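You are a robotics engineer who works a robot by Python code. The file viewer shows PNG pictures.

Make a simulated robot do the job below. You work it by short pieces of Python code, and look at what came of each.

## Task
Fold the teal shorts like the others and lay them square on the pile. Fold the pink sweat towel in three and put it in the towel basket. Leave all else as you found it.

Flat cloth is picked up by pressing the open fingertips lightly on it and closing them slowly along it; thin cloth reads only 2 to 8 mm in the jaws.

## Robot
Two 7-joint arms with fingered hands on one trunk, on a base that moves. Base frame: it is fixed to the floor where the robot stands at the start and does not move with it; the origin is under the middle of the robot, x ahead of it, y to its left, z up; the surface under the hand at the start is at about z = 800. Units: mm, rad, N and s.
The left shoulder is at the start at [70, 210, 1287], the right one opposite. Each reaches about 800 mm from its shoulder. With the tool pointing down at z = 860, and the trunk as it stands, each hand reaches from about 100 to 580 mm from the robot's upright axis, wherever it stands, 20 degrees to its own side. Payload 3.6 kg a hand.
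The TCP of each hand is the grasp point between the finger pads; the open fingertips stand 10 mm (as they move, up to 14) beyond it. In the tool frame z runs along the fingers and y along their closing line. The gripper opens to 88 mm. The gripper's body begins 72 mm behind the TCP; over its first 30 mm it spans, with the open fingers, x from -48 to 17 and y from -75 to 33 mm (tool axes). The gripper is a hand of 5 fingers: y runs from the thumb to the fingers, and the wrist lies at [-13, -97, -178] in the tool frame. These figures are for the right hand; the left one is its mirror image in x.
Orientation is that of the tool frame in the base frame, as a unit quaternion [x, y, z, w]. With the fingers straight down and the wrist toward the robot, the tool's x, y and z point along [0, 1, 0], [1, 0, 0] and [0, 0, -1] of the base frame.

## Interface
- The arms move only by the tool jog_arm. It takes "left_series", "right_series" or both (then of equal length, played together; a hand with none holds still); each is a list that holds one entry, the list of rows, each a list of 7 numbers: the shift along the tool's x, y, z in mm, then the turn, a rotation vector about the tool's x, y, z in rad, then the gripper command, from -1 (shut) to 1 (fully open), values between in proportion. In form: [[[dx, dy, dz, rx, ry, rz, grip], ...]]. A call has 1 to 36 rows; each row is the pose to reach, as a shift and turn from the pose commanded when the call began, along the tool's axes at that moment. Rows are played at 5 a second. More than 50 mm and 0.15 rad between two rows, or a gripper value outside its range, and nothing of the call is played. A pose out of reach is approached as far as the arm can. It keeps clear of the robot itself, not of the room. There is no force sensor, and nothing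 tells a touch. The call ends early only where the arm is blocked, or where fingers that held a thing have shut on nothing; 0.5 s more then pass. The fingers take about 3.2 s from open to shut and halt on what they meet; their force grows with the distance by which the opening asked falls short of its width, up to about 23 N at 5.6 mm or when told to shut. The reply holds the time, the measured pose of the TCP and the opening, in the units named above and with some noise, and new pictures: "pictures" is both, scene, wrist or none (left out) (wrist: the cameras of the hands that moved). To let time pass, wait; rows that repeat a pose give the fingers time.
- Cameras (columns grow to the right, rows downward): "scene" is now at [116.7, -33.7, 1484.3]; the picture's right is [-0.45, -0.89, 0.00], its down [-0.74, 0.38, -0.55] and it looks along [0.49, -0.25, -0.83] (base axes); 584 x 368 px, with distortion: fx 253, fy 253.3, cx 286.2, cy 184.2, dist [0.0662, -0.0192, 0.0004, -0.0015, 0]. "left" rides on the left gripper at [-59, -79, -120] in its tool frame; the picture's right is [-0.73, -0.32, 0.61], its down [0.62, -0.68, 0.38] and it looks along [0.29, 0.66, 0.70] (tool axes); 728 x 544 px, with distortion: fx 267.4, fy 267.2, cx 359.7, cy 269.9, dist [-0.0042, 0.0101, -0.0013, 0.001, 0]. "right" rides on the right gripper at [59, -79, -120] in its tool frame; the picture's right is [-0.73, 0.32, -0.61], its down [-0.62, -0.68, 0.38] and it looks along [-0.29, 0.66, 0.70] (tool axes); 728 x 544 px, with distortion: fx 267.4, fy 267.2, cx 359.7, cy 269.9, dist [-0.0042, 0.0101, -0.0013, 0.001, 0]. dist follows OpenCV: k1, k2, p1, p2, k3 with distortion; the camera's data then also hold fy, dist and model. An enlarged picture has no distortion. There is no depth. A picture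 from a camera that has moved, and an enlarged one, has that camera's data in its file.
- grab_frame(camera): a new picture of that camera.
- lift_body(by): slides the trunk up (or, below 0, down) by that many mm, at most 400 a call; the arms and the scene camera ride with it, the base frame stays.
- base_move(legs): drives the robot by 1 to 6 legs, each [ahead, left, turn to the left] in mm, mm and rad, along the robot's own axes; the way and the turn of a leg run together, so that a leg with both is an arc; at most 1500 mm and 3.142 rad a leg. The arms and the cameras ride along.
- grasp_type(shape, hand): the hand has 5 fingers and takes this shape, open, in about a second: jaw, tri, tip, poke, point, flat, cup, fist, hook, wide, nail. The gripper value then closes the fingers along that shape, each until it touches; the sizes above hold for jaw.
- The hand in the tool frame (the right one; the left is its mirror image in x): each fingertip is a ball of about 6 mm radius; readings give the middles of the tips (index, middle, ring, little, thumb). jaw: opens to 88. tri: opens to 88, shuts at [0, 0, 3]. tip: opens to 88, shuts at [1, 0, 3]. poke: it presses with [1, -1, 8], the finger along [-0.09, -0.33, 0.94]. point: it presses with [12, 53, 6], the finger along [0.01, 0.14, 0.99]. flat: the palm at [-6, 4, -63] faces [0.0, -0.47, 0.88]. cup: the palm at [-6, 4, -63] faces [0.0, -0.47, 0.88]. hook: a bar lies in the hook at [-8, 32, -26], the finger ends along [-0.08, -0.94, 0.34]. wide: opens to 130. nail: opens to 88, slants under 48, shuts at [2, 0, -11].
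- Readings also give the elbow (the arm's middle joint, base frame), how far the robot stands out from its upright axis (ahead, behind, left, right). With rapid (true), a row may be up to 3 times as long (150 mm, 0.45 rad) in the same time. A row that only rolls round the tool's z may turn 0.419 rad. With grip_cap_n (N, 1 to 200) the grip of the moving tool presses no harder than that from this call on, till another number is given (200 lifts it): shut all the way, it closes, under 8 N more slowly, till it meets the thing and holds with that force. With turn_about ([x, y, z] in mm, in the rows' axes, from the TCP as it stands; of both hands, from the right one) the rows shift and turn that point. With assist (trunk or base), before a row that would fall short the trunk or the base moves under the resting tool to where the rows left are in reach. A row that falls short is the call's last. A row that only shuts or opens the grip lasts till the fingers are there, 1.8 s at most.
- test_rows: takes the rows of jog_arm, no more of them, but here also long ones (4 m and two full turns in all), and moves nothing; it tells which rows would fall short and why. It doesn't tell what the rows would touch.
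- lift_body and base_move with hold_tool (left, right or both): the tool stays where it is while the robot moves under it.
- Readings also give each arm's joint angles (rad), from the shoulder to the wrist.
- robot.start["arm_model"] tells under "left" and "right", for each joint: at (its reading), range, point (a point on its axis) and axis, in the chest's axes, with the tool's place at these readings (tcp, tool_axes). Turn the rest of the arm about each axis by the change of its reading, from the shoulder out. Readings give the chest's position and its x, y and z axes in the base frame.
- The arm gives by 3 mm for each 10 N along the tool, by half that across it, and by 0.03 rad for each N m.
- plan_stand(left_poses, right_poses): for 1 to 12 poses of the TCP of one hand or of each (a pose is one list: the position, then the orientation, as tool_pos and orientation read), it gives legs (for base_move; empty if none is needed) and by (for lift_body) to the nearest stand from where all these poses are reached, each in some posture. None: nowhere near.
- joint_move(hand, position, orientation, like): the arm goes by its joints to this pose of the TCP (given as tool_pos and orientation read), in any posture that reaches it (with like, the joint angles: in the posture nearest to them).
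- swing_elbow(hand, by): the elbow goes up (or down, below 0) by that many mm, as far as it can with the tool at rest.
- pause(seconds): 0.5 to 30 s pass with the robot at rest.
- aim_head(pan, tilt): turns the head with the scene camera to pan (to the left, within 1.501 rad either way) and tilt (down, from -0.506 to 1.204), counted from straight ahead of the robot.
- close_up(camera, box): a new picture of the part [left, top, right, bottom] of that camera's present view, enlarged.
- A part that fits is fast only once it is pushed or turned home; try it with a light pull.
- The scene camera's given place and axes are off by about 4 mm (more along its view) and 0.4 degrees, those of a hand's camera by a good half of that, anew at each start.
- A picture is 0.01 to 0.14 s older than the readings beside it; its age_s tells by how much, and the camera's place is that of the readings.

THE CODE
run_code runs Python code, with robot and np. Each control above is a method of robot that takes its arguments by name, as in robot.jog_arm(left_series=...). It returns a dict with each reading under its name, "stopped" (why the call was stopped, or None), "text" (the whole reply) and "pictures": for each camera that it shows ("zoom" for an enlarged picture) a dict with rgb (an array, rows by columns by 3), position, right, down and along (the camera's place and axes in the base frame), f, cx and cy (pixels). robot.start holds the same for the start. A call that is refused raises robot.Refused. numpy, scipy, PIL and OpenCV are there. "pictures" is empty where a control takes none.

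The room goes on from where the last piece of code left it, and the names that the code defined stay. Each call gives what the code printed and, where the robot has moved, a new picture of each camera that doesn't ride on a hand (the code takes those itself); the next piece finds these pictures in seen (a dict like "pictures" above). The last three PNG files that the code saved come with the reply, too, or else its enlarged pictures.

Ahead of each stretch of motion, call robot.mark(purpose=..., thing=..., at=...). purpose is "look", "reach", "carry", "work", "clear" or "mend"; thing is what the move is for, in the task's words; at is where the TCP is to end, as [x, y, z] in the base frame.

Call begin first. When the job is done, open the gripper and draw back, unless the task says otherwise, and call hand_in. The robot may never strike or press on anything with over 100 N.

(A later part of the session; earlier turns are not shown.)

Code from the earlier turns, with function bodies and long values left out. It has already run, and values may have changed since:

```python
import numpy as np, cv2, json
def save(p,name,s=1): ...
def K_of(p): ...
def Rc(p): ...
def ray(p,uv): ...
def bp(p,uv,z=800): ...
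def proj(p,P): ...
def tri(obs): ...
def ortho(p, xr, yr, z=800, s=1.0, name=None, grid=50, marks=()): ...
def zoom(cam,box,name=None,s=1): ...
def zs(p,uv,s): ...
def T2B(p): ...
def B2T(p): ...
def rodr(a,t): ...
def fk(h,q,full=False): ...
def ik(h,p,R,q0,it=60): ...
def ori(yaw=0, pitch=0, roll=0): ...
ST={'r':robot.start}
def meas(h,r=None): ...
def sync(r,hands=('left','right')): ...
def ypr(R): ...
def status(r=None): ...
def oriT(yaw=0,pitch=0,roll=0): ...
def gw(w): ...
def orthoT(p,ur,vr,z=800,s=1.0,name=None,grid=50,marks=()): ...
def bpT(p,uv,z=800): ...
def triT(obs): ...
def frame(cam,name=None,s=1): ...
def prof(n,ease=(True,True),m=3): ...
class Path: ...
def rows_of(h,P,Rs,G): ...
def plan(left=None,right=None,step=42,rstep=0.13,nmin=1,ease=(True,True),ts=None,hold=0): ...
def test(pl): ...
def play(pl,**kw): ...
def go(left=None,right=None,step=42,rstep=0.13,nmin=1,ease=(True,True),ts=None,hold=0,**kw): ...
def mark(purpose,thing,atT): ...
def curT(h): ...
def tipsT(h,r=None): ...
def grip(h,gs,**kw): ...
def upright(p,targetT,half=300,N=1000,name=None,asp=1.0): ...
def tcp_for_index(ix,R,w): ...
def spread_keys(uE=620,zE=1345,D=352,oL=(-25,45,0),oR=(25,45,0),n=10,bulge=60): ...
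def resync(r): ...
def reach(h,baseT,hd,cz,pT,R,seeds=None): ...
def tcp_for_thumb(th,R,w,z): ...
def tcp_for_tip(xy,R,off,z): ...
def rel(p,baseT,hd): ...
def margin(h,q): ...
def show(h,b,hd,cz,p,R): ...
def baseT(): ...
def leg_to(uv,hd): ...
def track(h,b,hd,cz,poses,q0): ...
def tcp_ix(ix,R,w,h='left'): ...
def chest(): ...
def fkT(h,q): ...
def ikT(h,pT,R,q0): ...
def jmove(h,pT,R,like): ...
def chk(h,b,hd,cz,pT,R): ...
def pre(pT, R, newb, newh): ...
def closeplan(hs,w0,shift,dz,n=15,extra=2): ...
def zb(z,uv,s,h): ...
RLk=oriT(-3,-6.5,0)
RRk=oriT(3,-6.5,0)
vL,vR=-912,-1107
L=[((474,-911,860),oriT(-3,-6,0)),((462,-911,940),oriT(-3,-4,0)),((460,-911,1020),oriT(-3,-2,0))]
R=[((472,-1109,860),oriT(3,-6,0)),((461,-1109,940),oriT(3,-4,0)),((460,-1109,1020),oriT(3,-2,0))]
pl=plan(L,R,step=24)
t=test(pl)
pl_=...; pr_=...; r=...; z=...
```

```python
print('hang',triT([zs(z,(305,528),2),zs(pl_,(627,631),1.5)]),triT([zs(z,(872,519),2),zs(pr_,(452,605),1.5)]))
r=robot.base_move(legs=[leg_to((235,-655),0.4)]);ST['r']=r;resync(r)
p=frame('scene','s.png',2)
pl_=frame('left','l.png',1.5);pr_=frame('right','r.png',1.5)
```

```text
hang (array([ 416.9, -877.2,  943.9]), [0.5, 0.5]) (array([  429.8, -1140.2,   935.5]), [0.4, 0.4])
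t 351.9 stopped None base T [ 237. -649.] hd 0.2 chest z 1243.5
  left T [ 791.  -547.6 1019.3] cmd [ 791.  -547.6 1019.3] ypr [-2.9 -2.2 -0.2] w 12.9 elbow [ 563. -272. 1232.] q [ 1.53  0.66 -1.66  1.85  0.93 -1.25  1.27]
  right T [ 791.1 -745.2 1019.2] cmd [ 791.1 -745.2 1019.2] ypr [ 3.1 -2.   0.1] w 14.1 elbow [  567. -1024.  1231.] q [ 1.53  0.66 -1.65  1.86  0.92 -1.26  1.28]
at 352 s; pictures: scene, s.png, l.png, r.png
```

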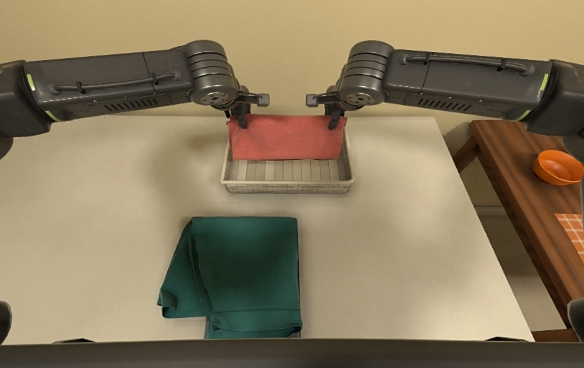

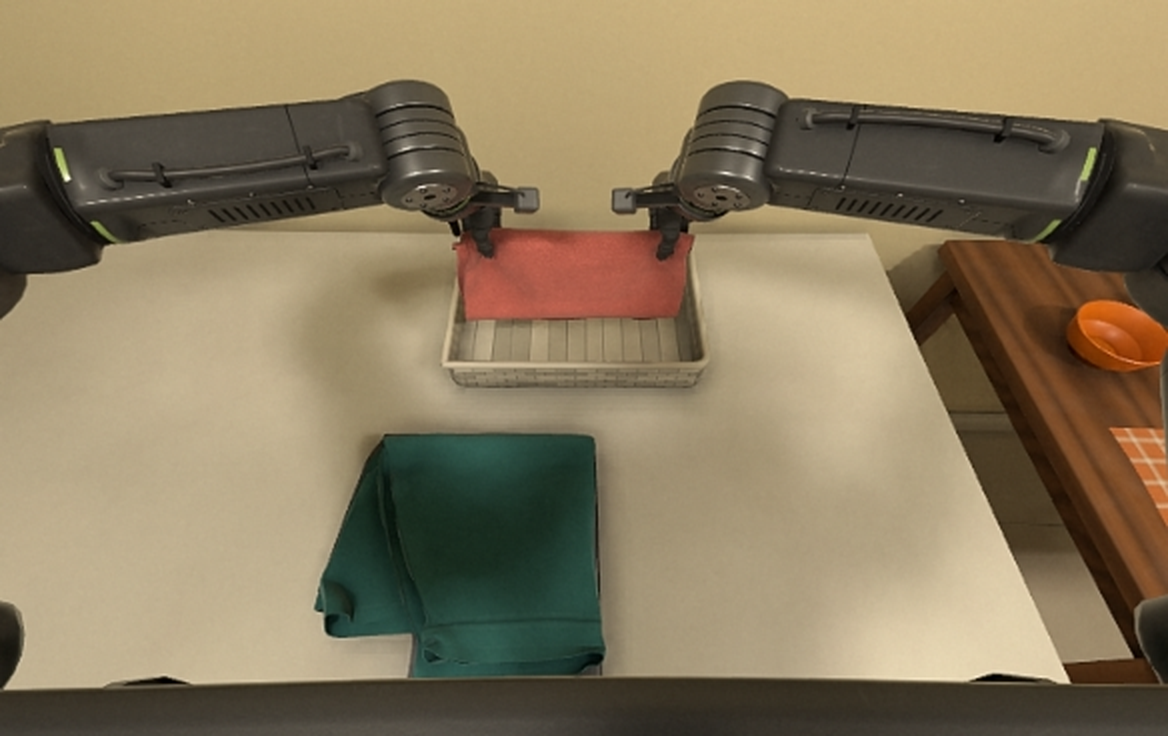

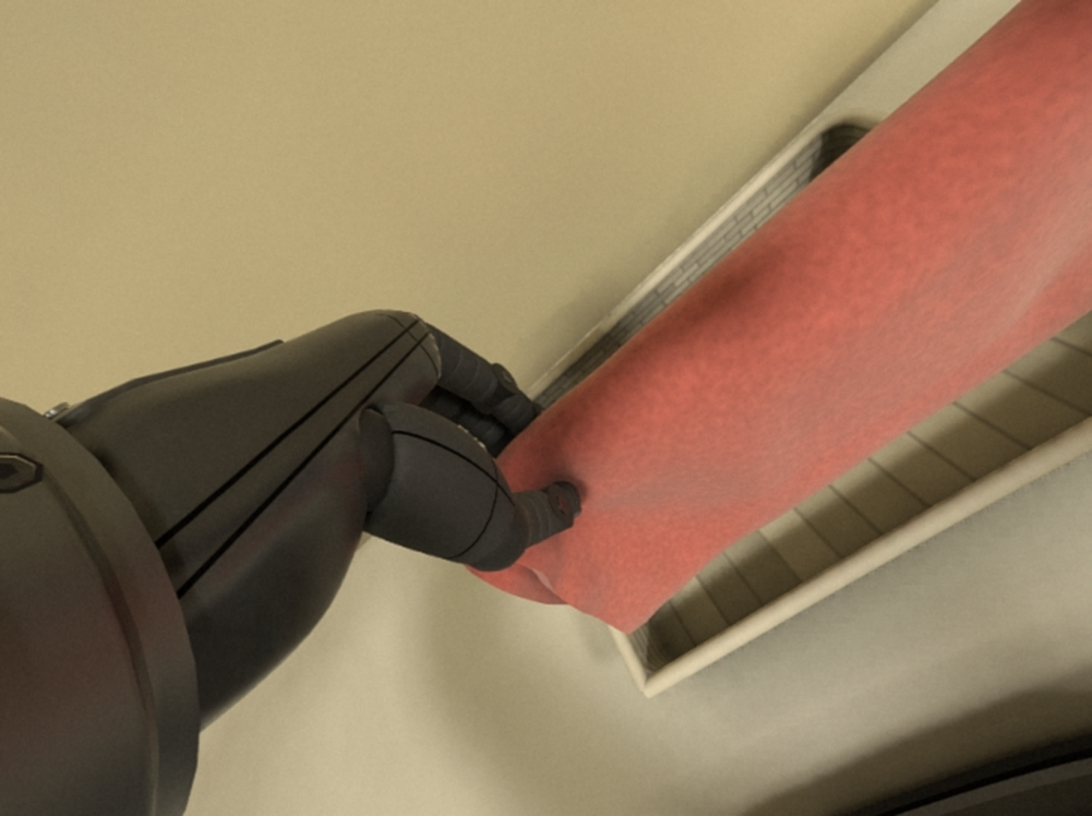

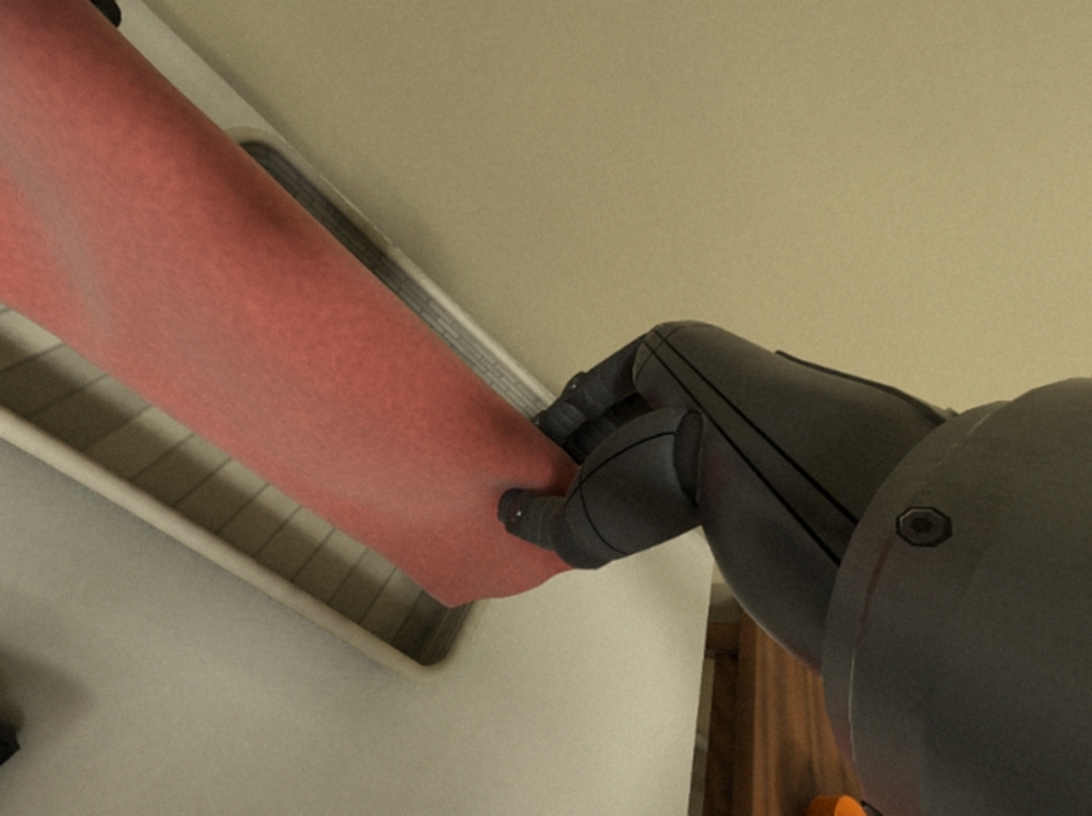

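```python
print('FL',triT([zs(p,(445,365),2),zs(pl_,(646,686),1.5)]))
print('FR',triT([zs(p,(706,362),2),zs(pr_,(432,670),1.5)]))
for h in (860,868):
    print(h,'front L cam',[zb(pl_,uv,1.5,h)[:2].tolist() for uv in [(646,686),(850,570),(1080,440)]],'R cam',[zb(pr_,uv,1.5,h)[:2].tolist() for uv in [(5,425),(220,552),(415,664)]],'scene',[zb(p,uv,2,h)[:2].tolist() for uv in [(445,365),(575,367),(700,367)]])
    print(h,'back L',[zb(pl_,uv,1.5,h)[:2].tolist() for uv in [(540,388),(700,240),(820,125)]],'R',[zb(pr_,uv,1.5,h)[:2].tolist() for uv in [(275,143),(400,258),(545,395)]])
    print(h,'left side',zb(pl_,(618,640),1.5,h),'right side',zb(pr_,(470,615),1.5,h), zb(p,(706,340),2,h))
print('front foot',zb(p,(575,387),2,801))
```

```text
FL (array([ 731.3, -473.8,  865.4]), [0.2, 0.2])
FR (array([ 741.2, -823.7,  858.1]), [4.4, 4.4])
860 front L cam [[732.0, -471.0], [729.0, -608.0], [728.0, -718.0]] R cam [[734.0, -572.0], [734.0, -677.0], [738.0, -806.0]] scene [[735.0, -472.0], [733.0, -649.0], [734.0, -818.0]]
860 back L [[982.0, -512.0], [980.0, -707.0], [982.0, -825.0]] R [[979.0, -484.0], [982.0, -608.0], [983.0, -791.0]]
860 left side [ 761. -468.  860.] right side [ 778. -825.  860.] [ 779. -833.  860.]
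868 front L cam [[731.0, -475.0], [729.0, -608.0], [728.0, -715.0]] R cam [[733.0, -576.0], [733.0, -677.0], [737.0, -803.0]] scene [[730.0, -475.0], [728.0, -649.0], [729.0, -816.0]]
868 back L [[974.0, -515.0], [973.0, -704.0], [974.0, -818.0]] R [[972.0, -490.0], [975.0, -610.0], [975.0, -788.0]]
868 left side [ 760. -471.  868.] right side [ 776. -821.  868.] [ 773. -830.  868.]
front foot [ 736. -649.  801.]
at 352 s; pictures: none, as the robot has not moved
```

```python
vL,vR=-551,-749
def both(keys): return [((u,vL,z_),oriT(-3,pt,0)) for u,z_,pt in keys],[((u-1,vR,z_),oriT(3,pt,0)) for u,z_,pt in keys]
L,R=both([(796,960,-2),(792,918,-3),(822,902,-6),(858,876,-8),(882,848,-8)])
pl=plan(L,R,step=17)
t=test(pl)
if 'every row' in t['text']:
    r=play(pl);status(r)
    pl_=frame('left','l.png',1.5);pr_=frame('right','r.png',1.5)
    z=zoom('scene',[205,100,370,205],'z.png',2)
```

```text
18 rows: every row is in reach
left fingertips at the last pose, as now bent (base frame): [[755.0, -734.0, 844.0], [759.0, -721.0, 844.0], [760.0, -705.0, 846.0], [764.0, -695.0, 857.0], [737.0, -725.0, 849.0]]
right fingertips at the last pose, as now bent (base frame): [[712.0, -916.0, 844.0], [710.0, -930.0, 844.0], [704.0, -944.0, 846.0], [731.0, -961.0, 853.0], [690.0, -916.0, 849.0]]
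t 356.6 stopped None base T [ 237. -649.] hd 0.2 chest z 1244.2
  left T [ 882.1 -551.7  848.3] cmd [ 882. -551.  848.] ypr [-3.  -7.9 -0. ] w 11.8 elbow [ 589. -373. 1148.] q [ 1.26  0.3  -1.73  1.01  1.01 -0.84  0.92]
  right T [ 881.  -749.3  848.2] cmd [ 881. -749.  848.] ypr [ 2.7 -8.  -0.2] w 13.7 elbow [ 591. -931. 1148.] q [ 1.26  0.33 -1.72  1.04  0.99 -0.86  0.95]
at 357 s; pictures: scene, l.png, r.png, z.png
```

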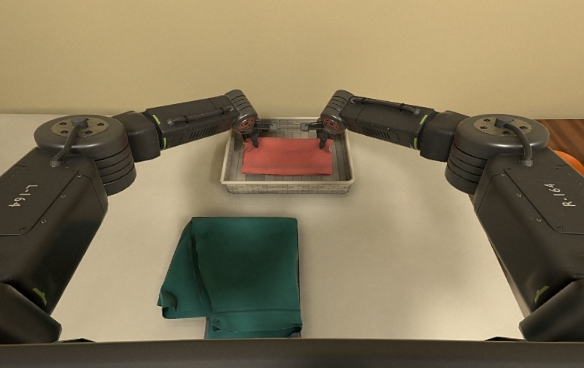

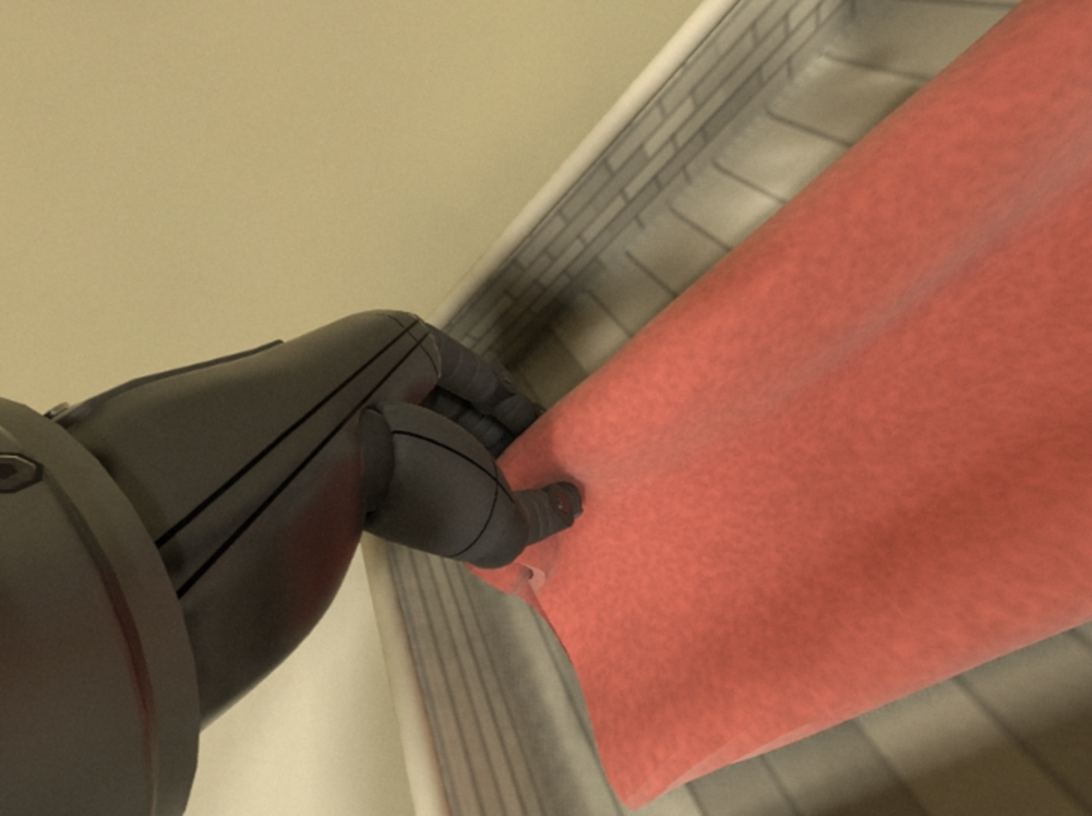

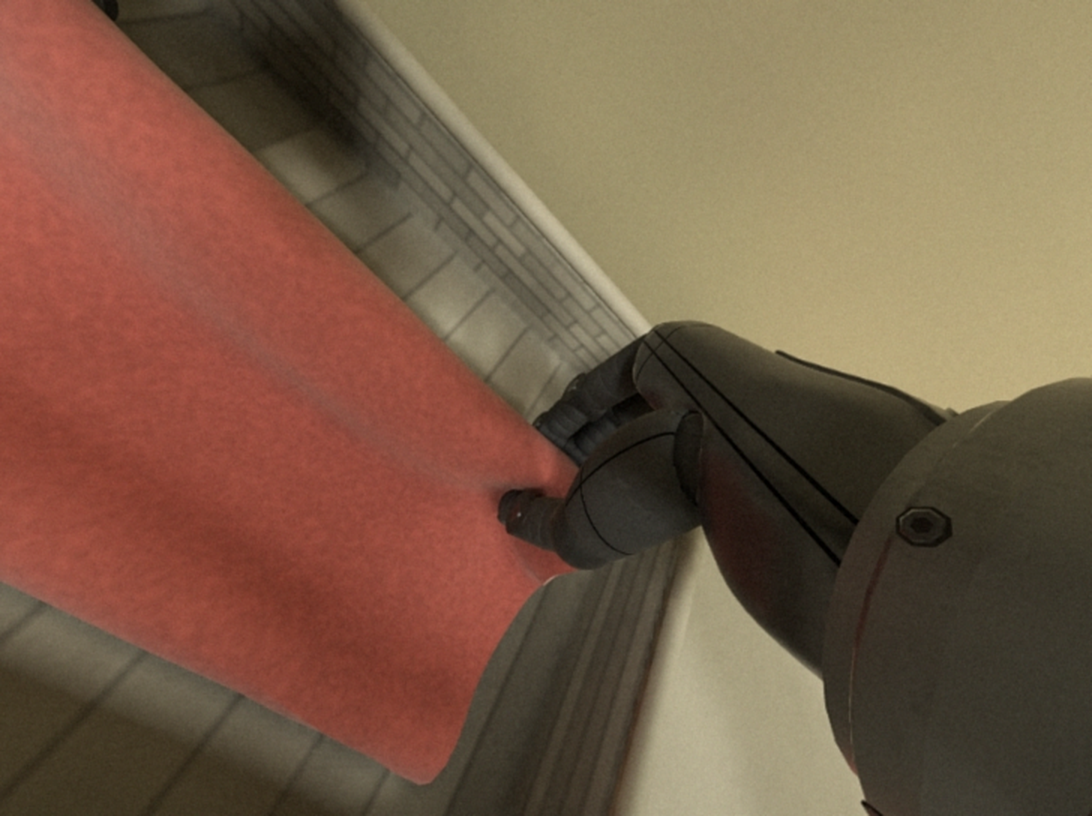

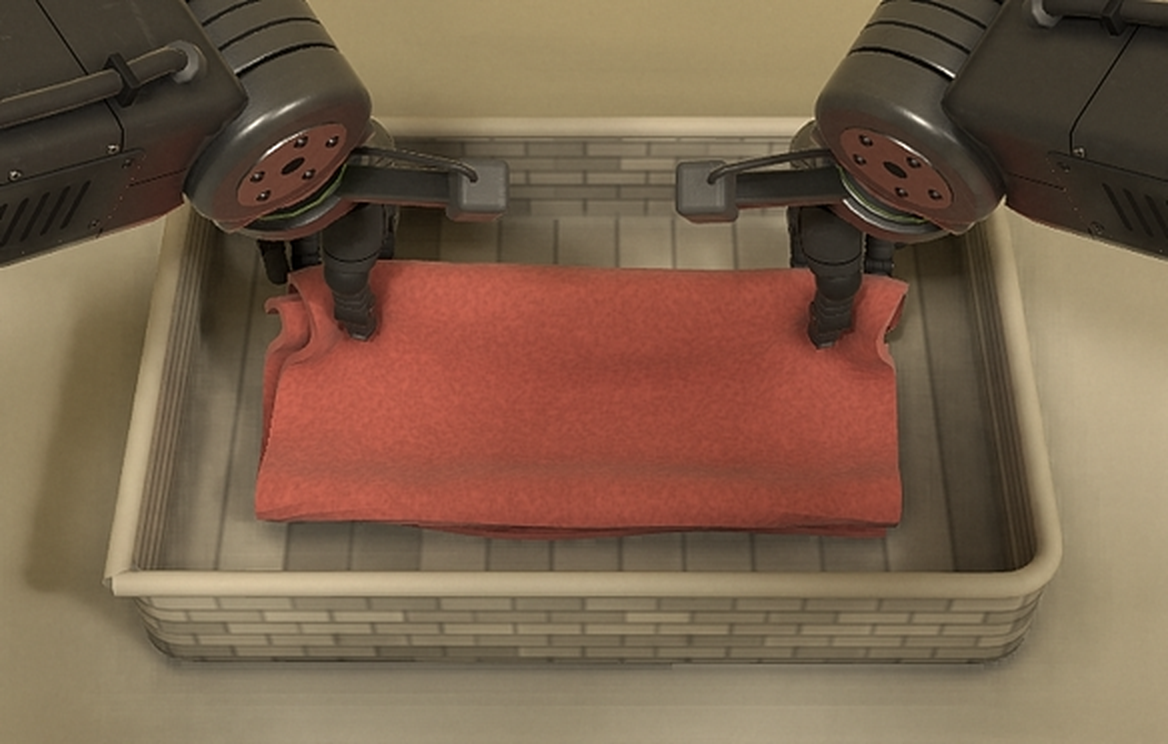

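```python
L,R=both([(888,834,-8),(890,823,-8)])
pl=plan(L,R,step=12)
t=test(pl)
if 'every row' in t['text']:
    r=play(pl);status(r)
    mark('clear','pink sweat towel',(760,-470,980))
    L=[((896,vL,824),oriT(-3,-8,0),gw(30)),((904,vL,827),oriT(-3,-8,0),gw(54)),((903,vL,862),oriT(-3,-6,0),gw(58)),((872,vL+10,935),oriT(-4,2,0),gw(64)),((770,vL+85,985),oriT(-8,12,0),gw(70))]
    R=[((895,vR,824),oriT(3,-8,0),gw(30)),((903,vR,827),oriT(3,-8,0),gw(54)),((902,vR,862),oriT(3,-6,0),gw(58)),((872,vR-10,935),oriT(4,2,0),gw(64)),((770,vR-85,985),oriT(8,12,0),gw(70))]
    pl=plan(L,R,step=40,ts=[0.19,0.42,0.58,0.76,1.0],nmin=22,ease=(False,True))
    t=test(pl)
    if 'every row' in t['text']:
        r=play(pl);status(r)
    pl_=frame('left','l.png',1.5);pr_=frame('right','r.png',1.5)
    z=zoom('scene',[205,100,370,205],'z.png',2)
```

```text
4 rows: every row is in reach
left fingertips at the last pose, as now bent (base frame): [[763.0, -736.0, 819.0], [767.0, -722.0, 819.0], [767.0, -707.0, 823.0], [771.0, -696.0, 832.0], [745.0, -727.0, 824.0]]
right fingertips at the last pose, as now bent (base frame): [[719.0, -918.0, 819.0], [717.0, -932.0, 819.0], [712.0, -946.0, 822.0], [739.0, -963.0, 829.0], [698.0, -919.0, 824.0]]
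t 357.8 stopped None base T [ 237. -649.] hd 0.2 chest z 1244.3
  left T [ 889.8 -551.7  824.2] cmd [ 890. -551.  823.] ypr [-3.  -8.  -0.1] w 11.8 elbow [ 587. -394. 1133.] q [ 1.21  0.24 -1.72  0.85  1.04 -0.78  0.85]
  right T [ 889.2 -749.4  823.7] cmd [ 889. -749.  823.] ypr [ 2.7 -7.9 -0.1] w 13.7 elbow [ 589. -909. 1133.] q [ 1.21  0.26 -1.71  0.88  1.02 -0.79  0.87]
22 rows: every row is in reach
left fingertips at the last pose, as now bent (base frame): [[663.0, -628.0, 985.0], [669.0, -616.0, 986.0], [669.0, -600.0, 988.0], [671.0, -589.0, 997.0], [646.0, -618.0, 983.0]]
right fingertips at the last pose, as now bent (base frame): [[585.0, -975.0, 984.0], [584.0, -989.0, 984.0], [579.0, -1003.0, 987.0], [604.0, -1017.0, 1002.0], [564.0, -977.0, 982.0]]
t 363.0 stopped None base T [ 237. -649.] hd 0.2 chest z 1243.3
  left T [ 769.4 -466.5  985.5] cmd [ 770. -466.  985.] ypr [-7.9 11.8  0.1] w 70.7 elbow [ 487. -194. 1206.] q [ 1.4   1.01 -1.72  2.1   0.5  -0.99  1.32]
  right T [ 769.3 -834.7  985.1] cmd [ 770. -834.  985.] ypr [ 8.  12.  -0.1] w 69.5 elbow [  486. -1107.  1206.] q [ 1.38  1.03 -1.7   2.11  0.49 -0.99  1.32]
at 363 s; pictures: scene, l.png, r.png, z.png
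```

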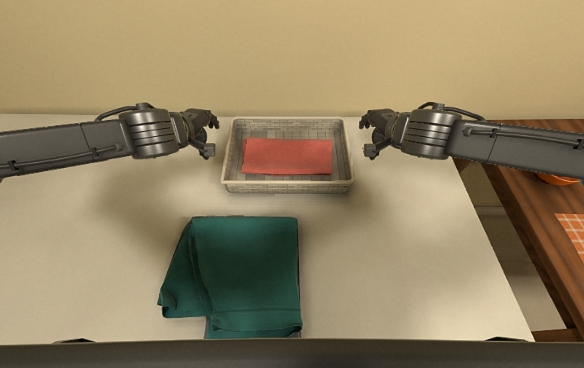

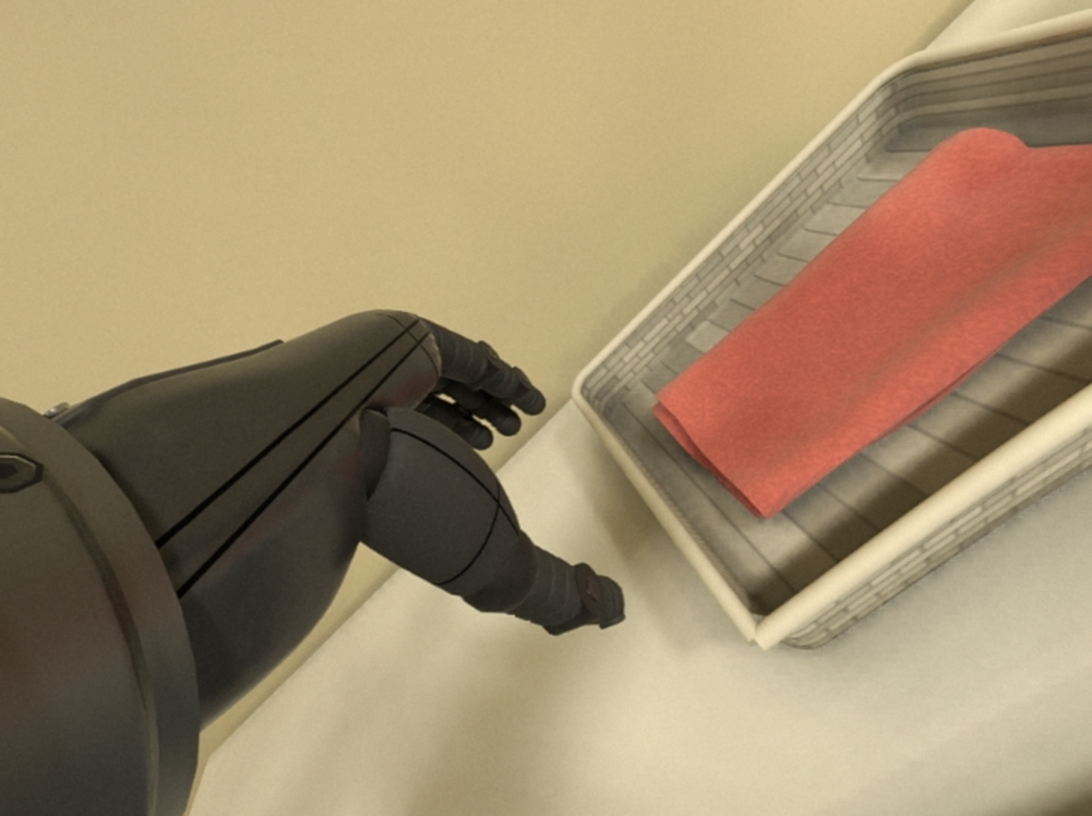

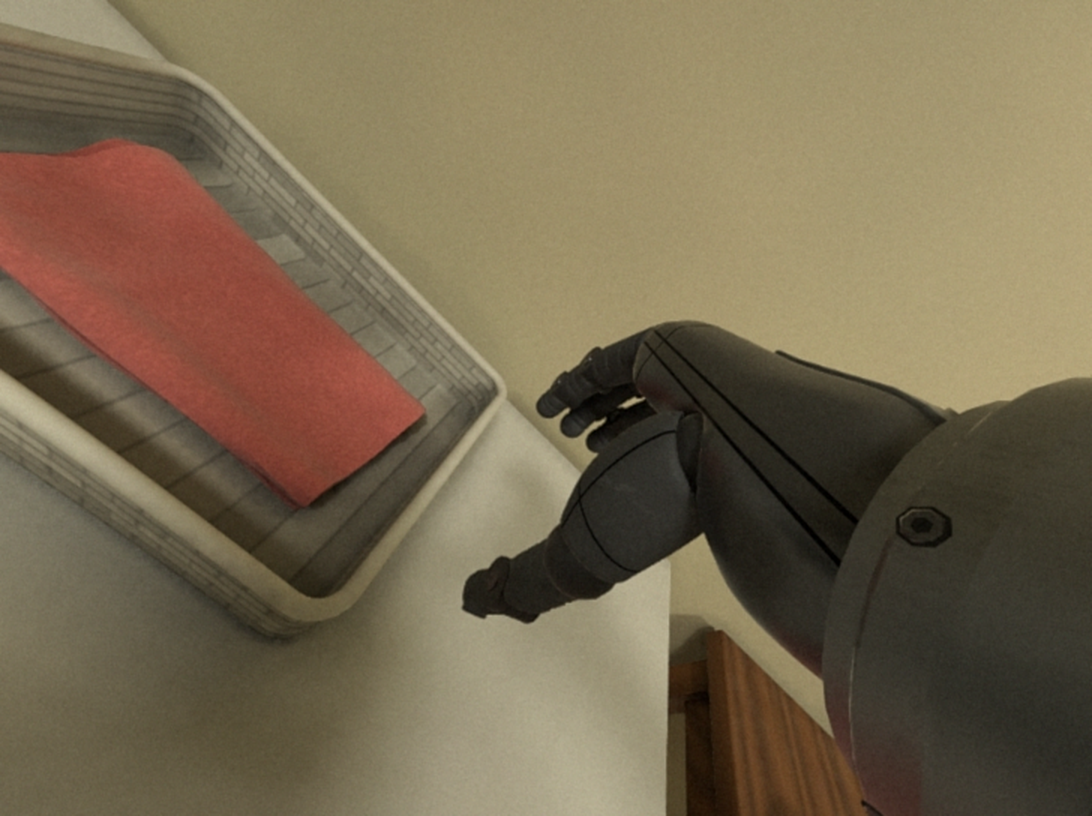

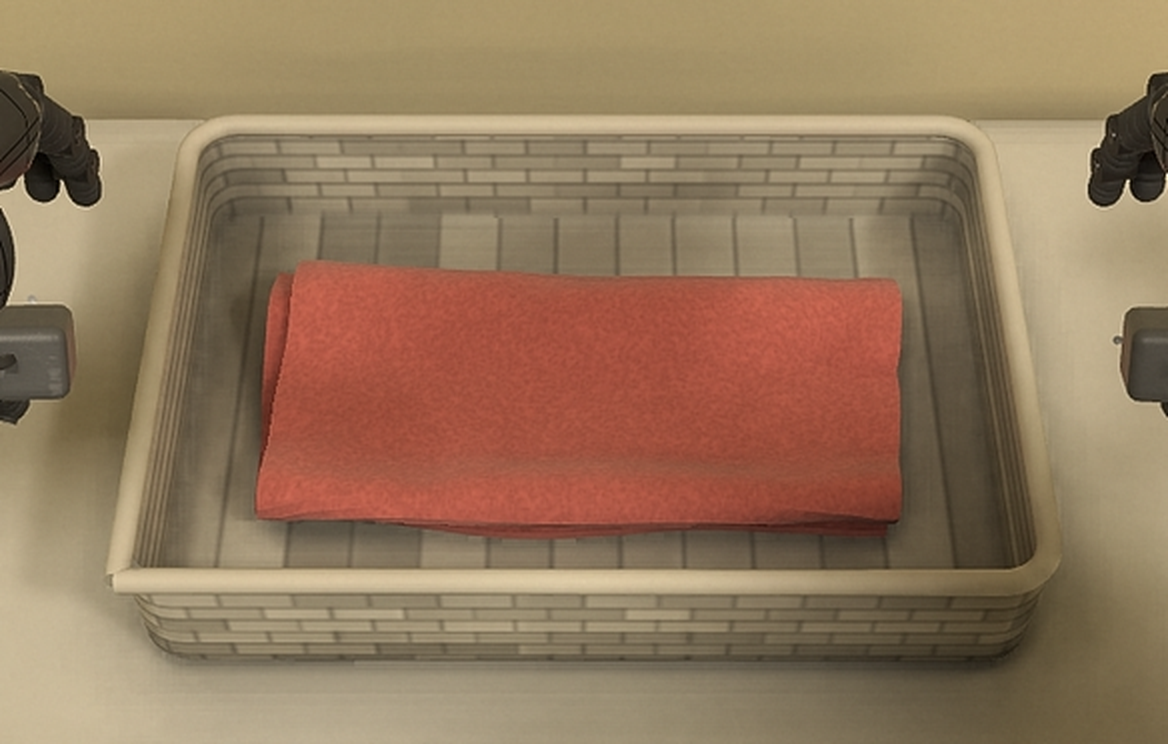

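```python
print('towel',[zb(z,uv,2,822)[:2].tolist() for uv in [(297,263),(900,281),(258,518),(899,519)]])
zp=zoom('scene',[140,200,330,345],'zp.png',2)
zq=zoom('scene',[150,275,230,330],'zq.png',2)
orthoT(zp,(380,700),(-720,-330),z=845,s=2.4,name='o.png')
```

```text
towel [[934.0, -517.0], [925.0, -794.0], [791.0, -514.0], [792.0, -782.0]]
at 363 s; pictures: zp.png, zq.png, o.png
```

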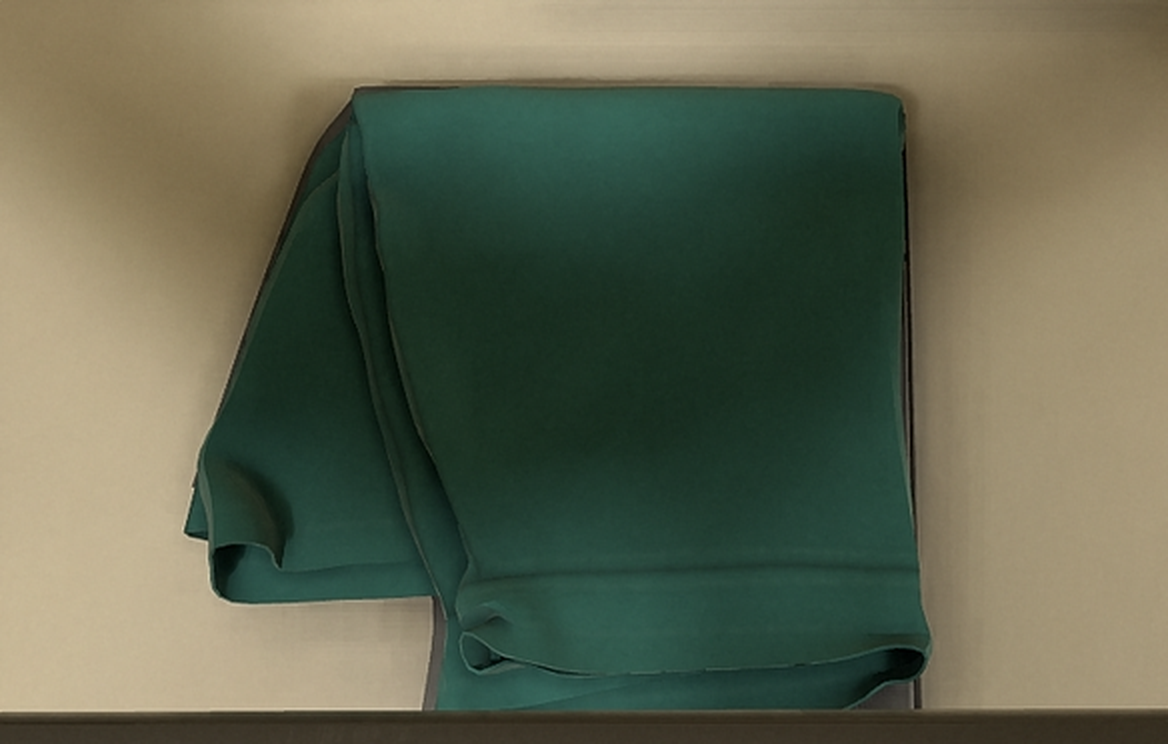

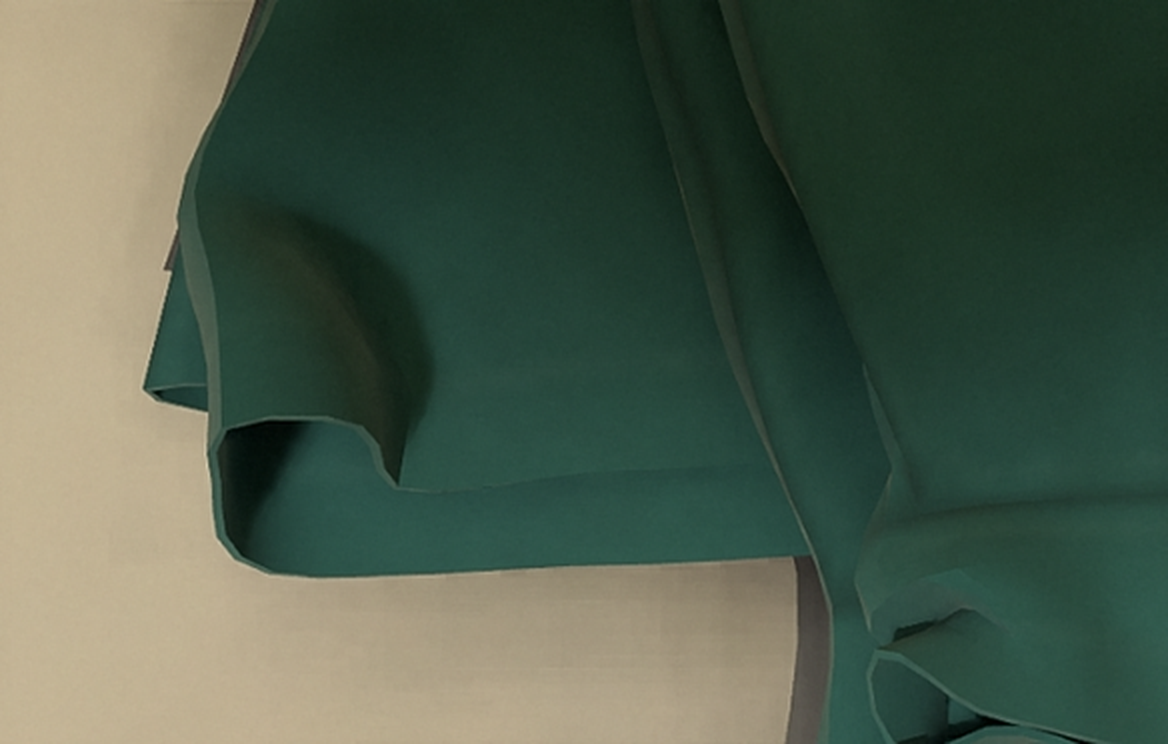

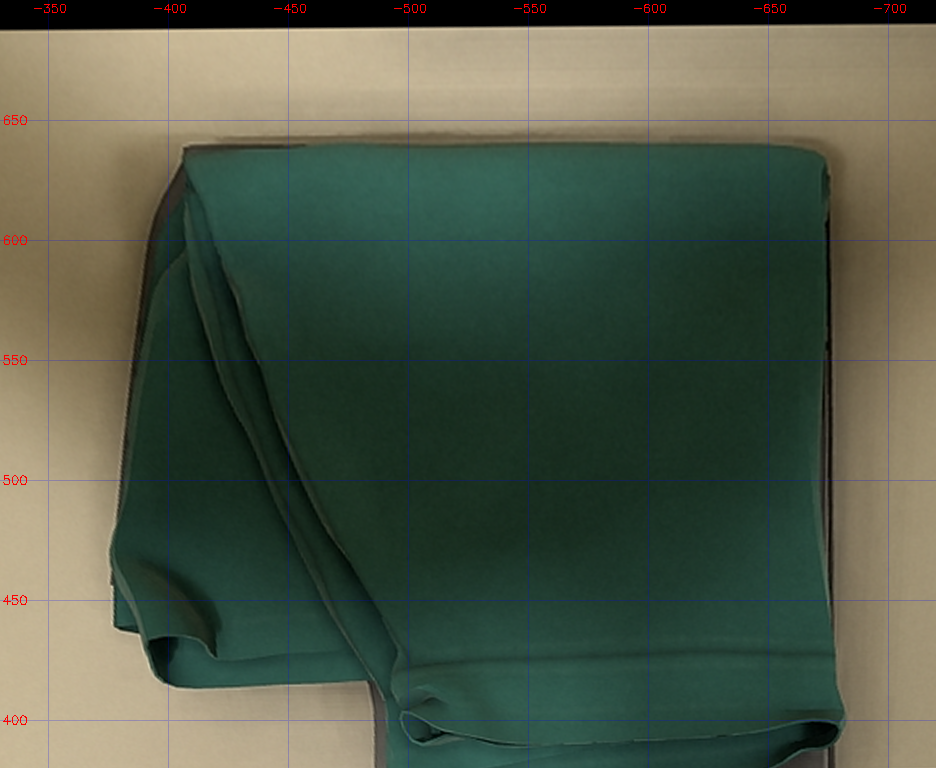

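```python
b,h=baseT()
mark('clear','pink sweat towel',curT('left')-np.array([330,0,0]))
r=robot.base_move(legs=[leg_to((b[0]-330,b[1]),h)]);ST['r']=r;resync(r)
p=frame('scene','s.png',2)
z=zoom('scene',[180,45,400,215],'z.png',2)
```

```text
t 365.6 stopped None base T [ -98. -651.] hd 0.4 chest z 1243.3
  left T [ 434.6 -467.   986.4] cmd [ 434.6 -467.   986.4] ypr [-7.8 11.9  0.1] w 70.7 elbow [ 153. -195. 1206.] q [ 1.4   1.01 -1.72  2.1   0.5  -1.    1.32]
  right T [ 435.  -835.3  985.9] cmd [ 435.  -835.3  985.9] ypr [ 8.  12.  -0.1] w 69.5 elbow [  154. -1108.  1206.] q [ 1.38  1.03 -1.7   2.11  0.49 -0.99  1.32]
at 366 s; pictures: scene, s.png, z.png
```

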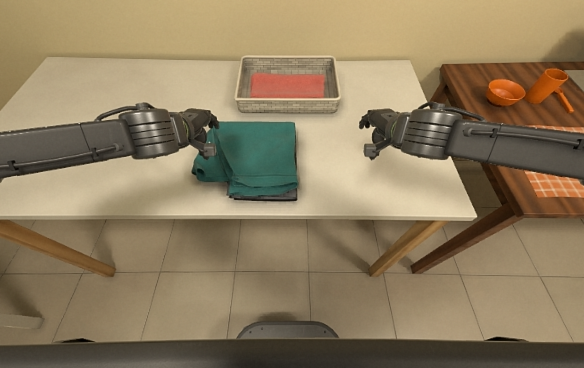

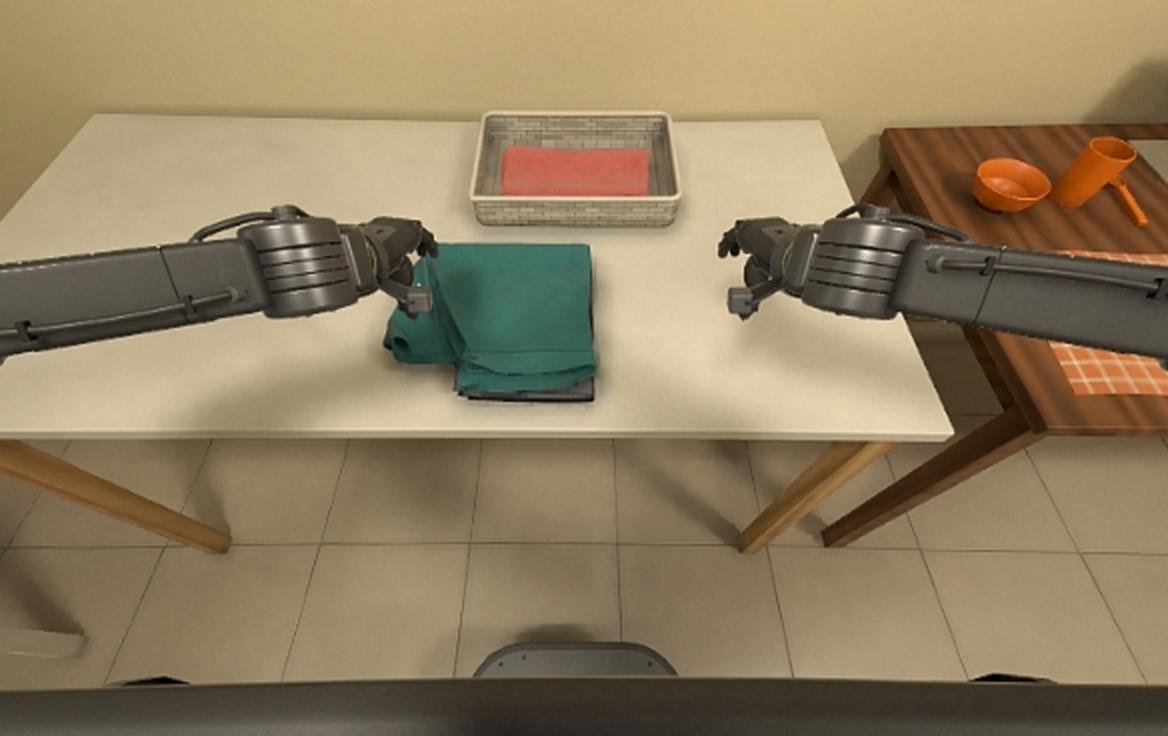

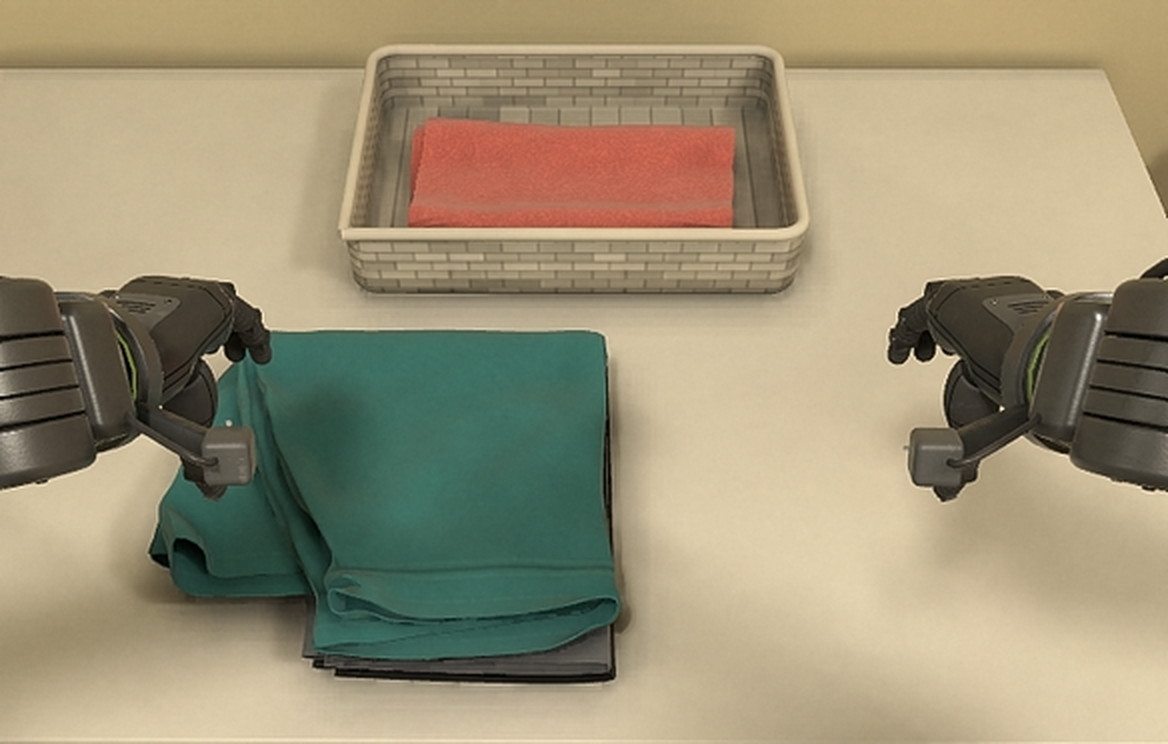

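Request:
hand_in()

```text
Handed in.
```

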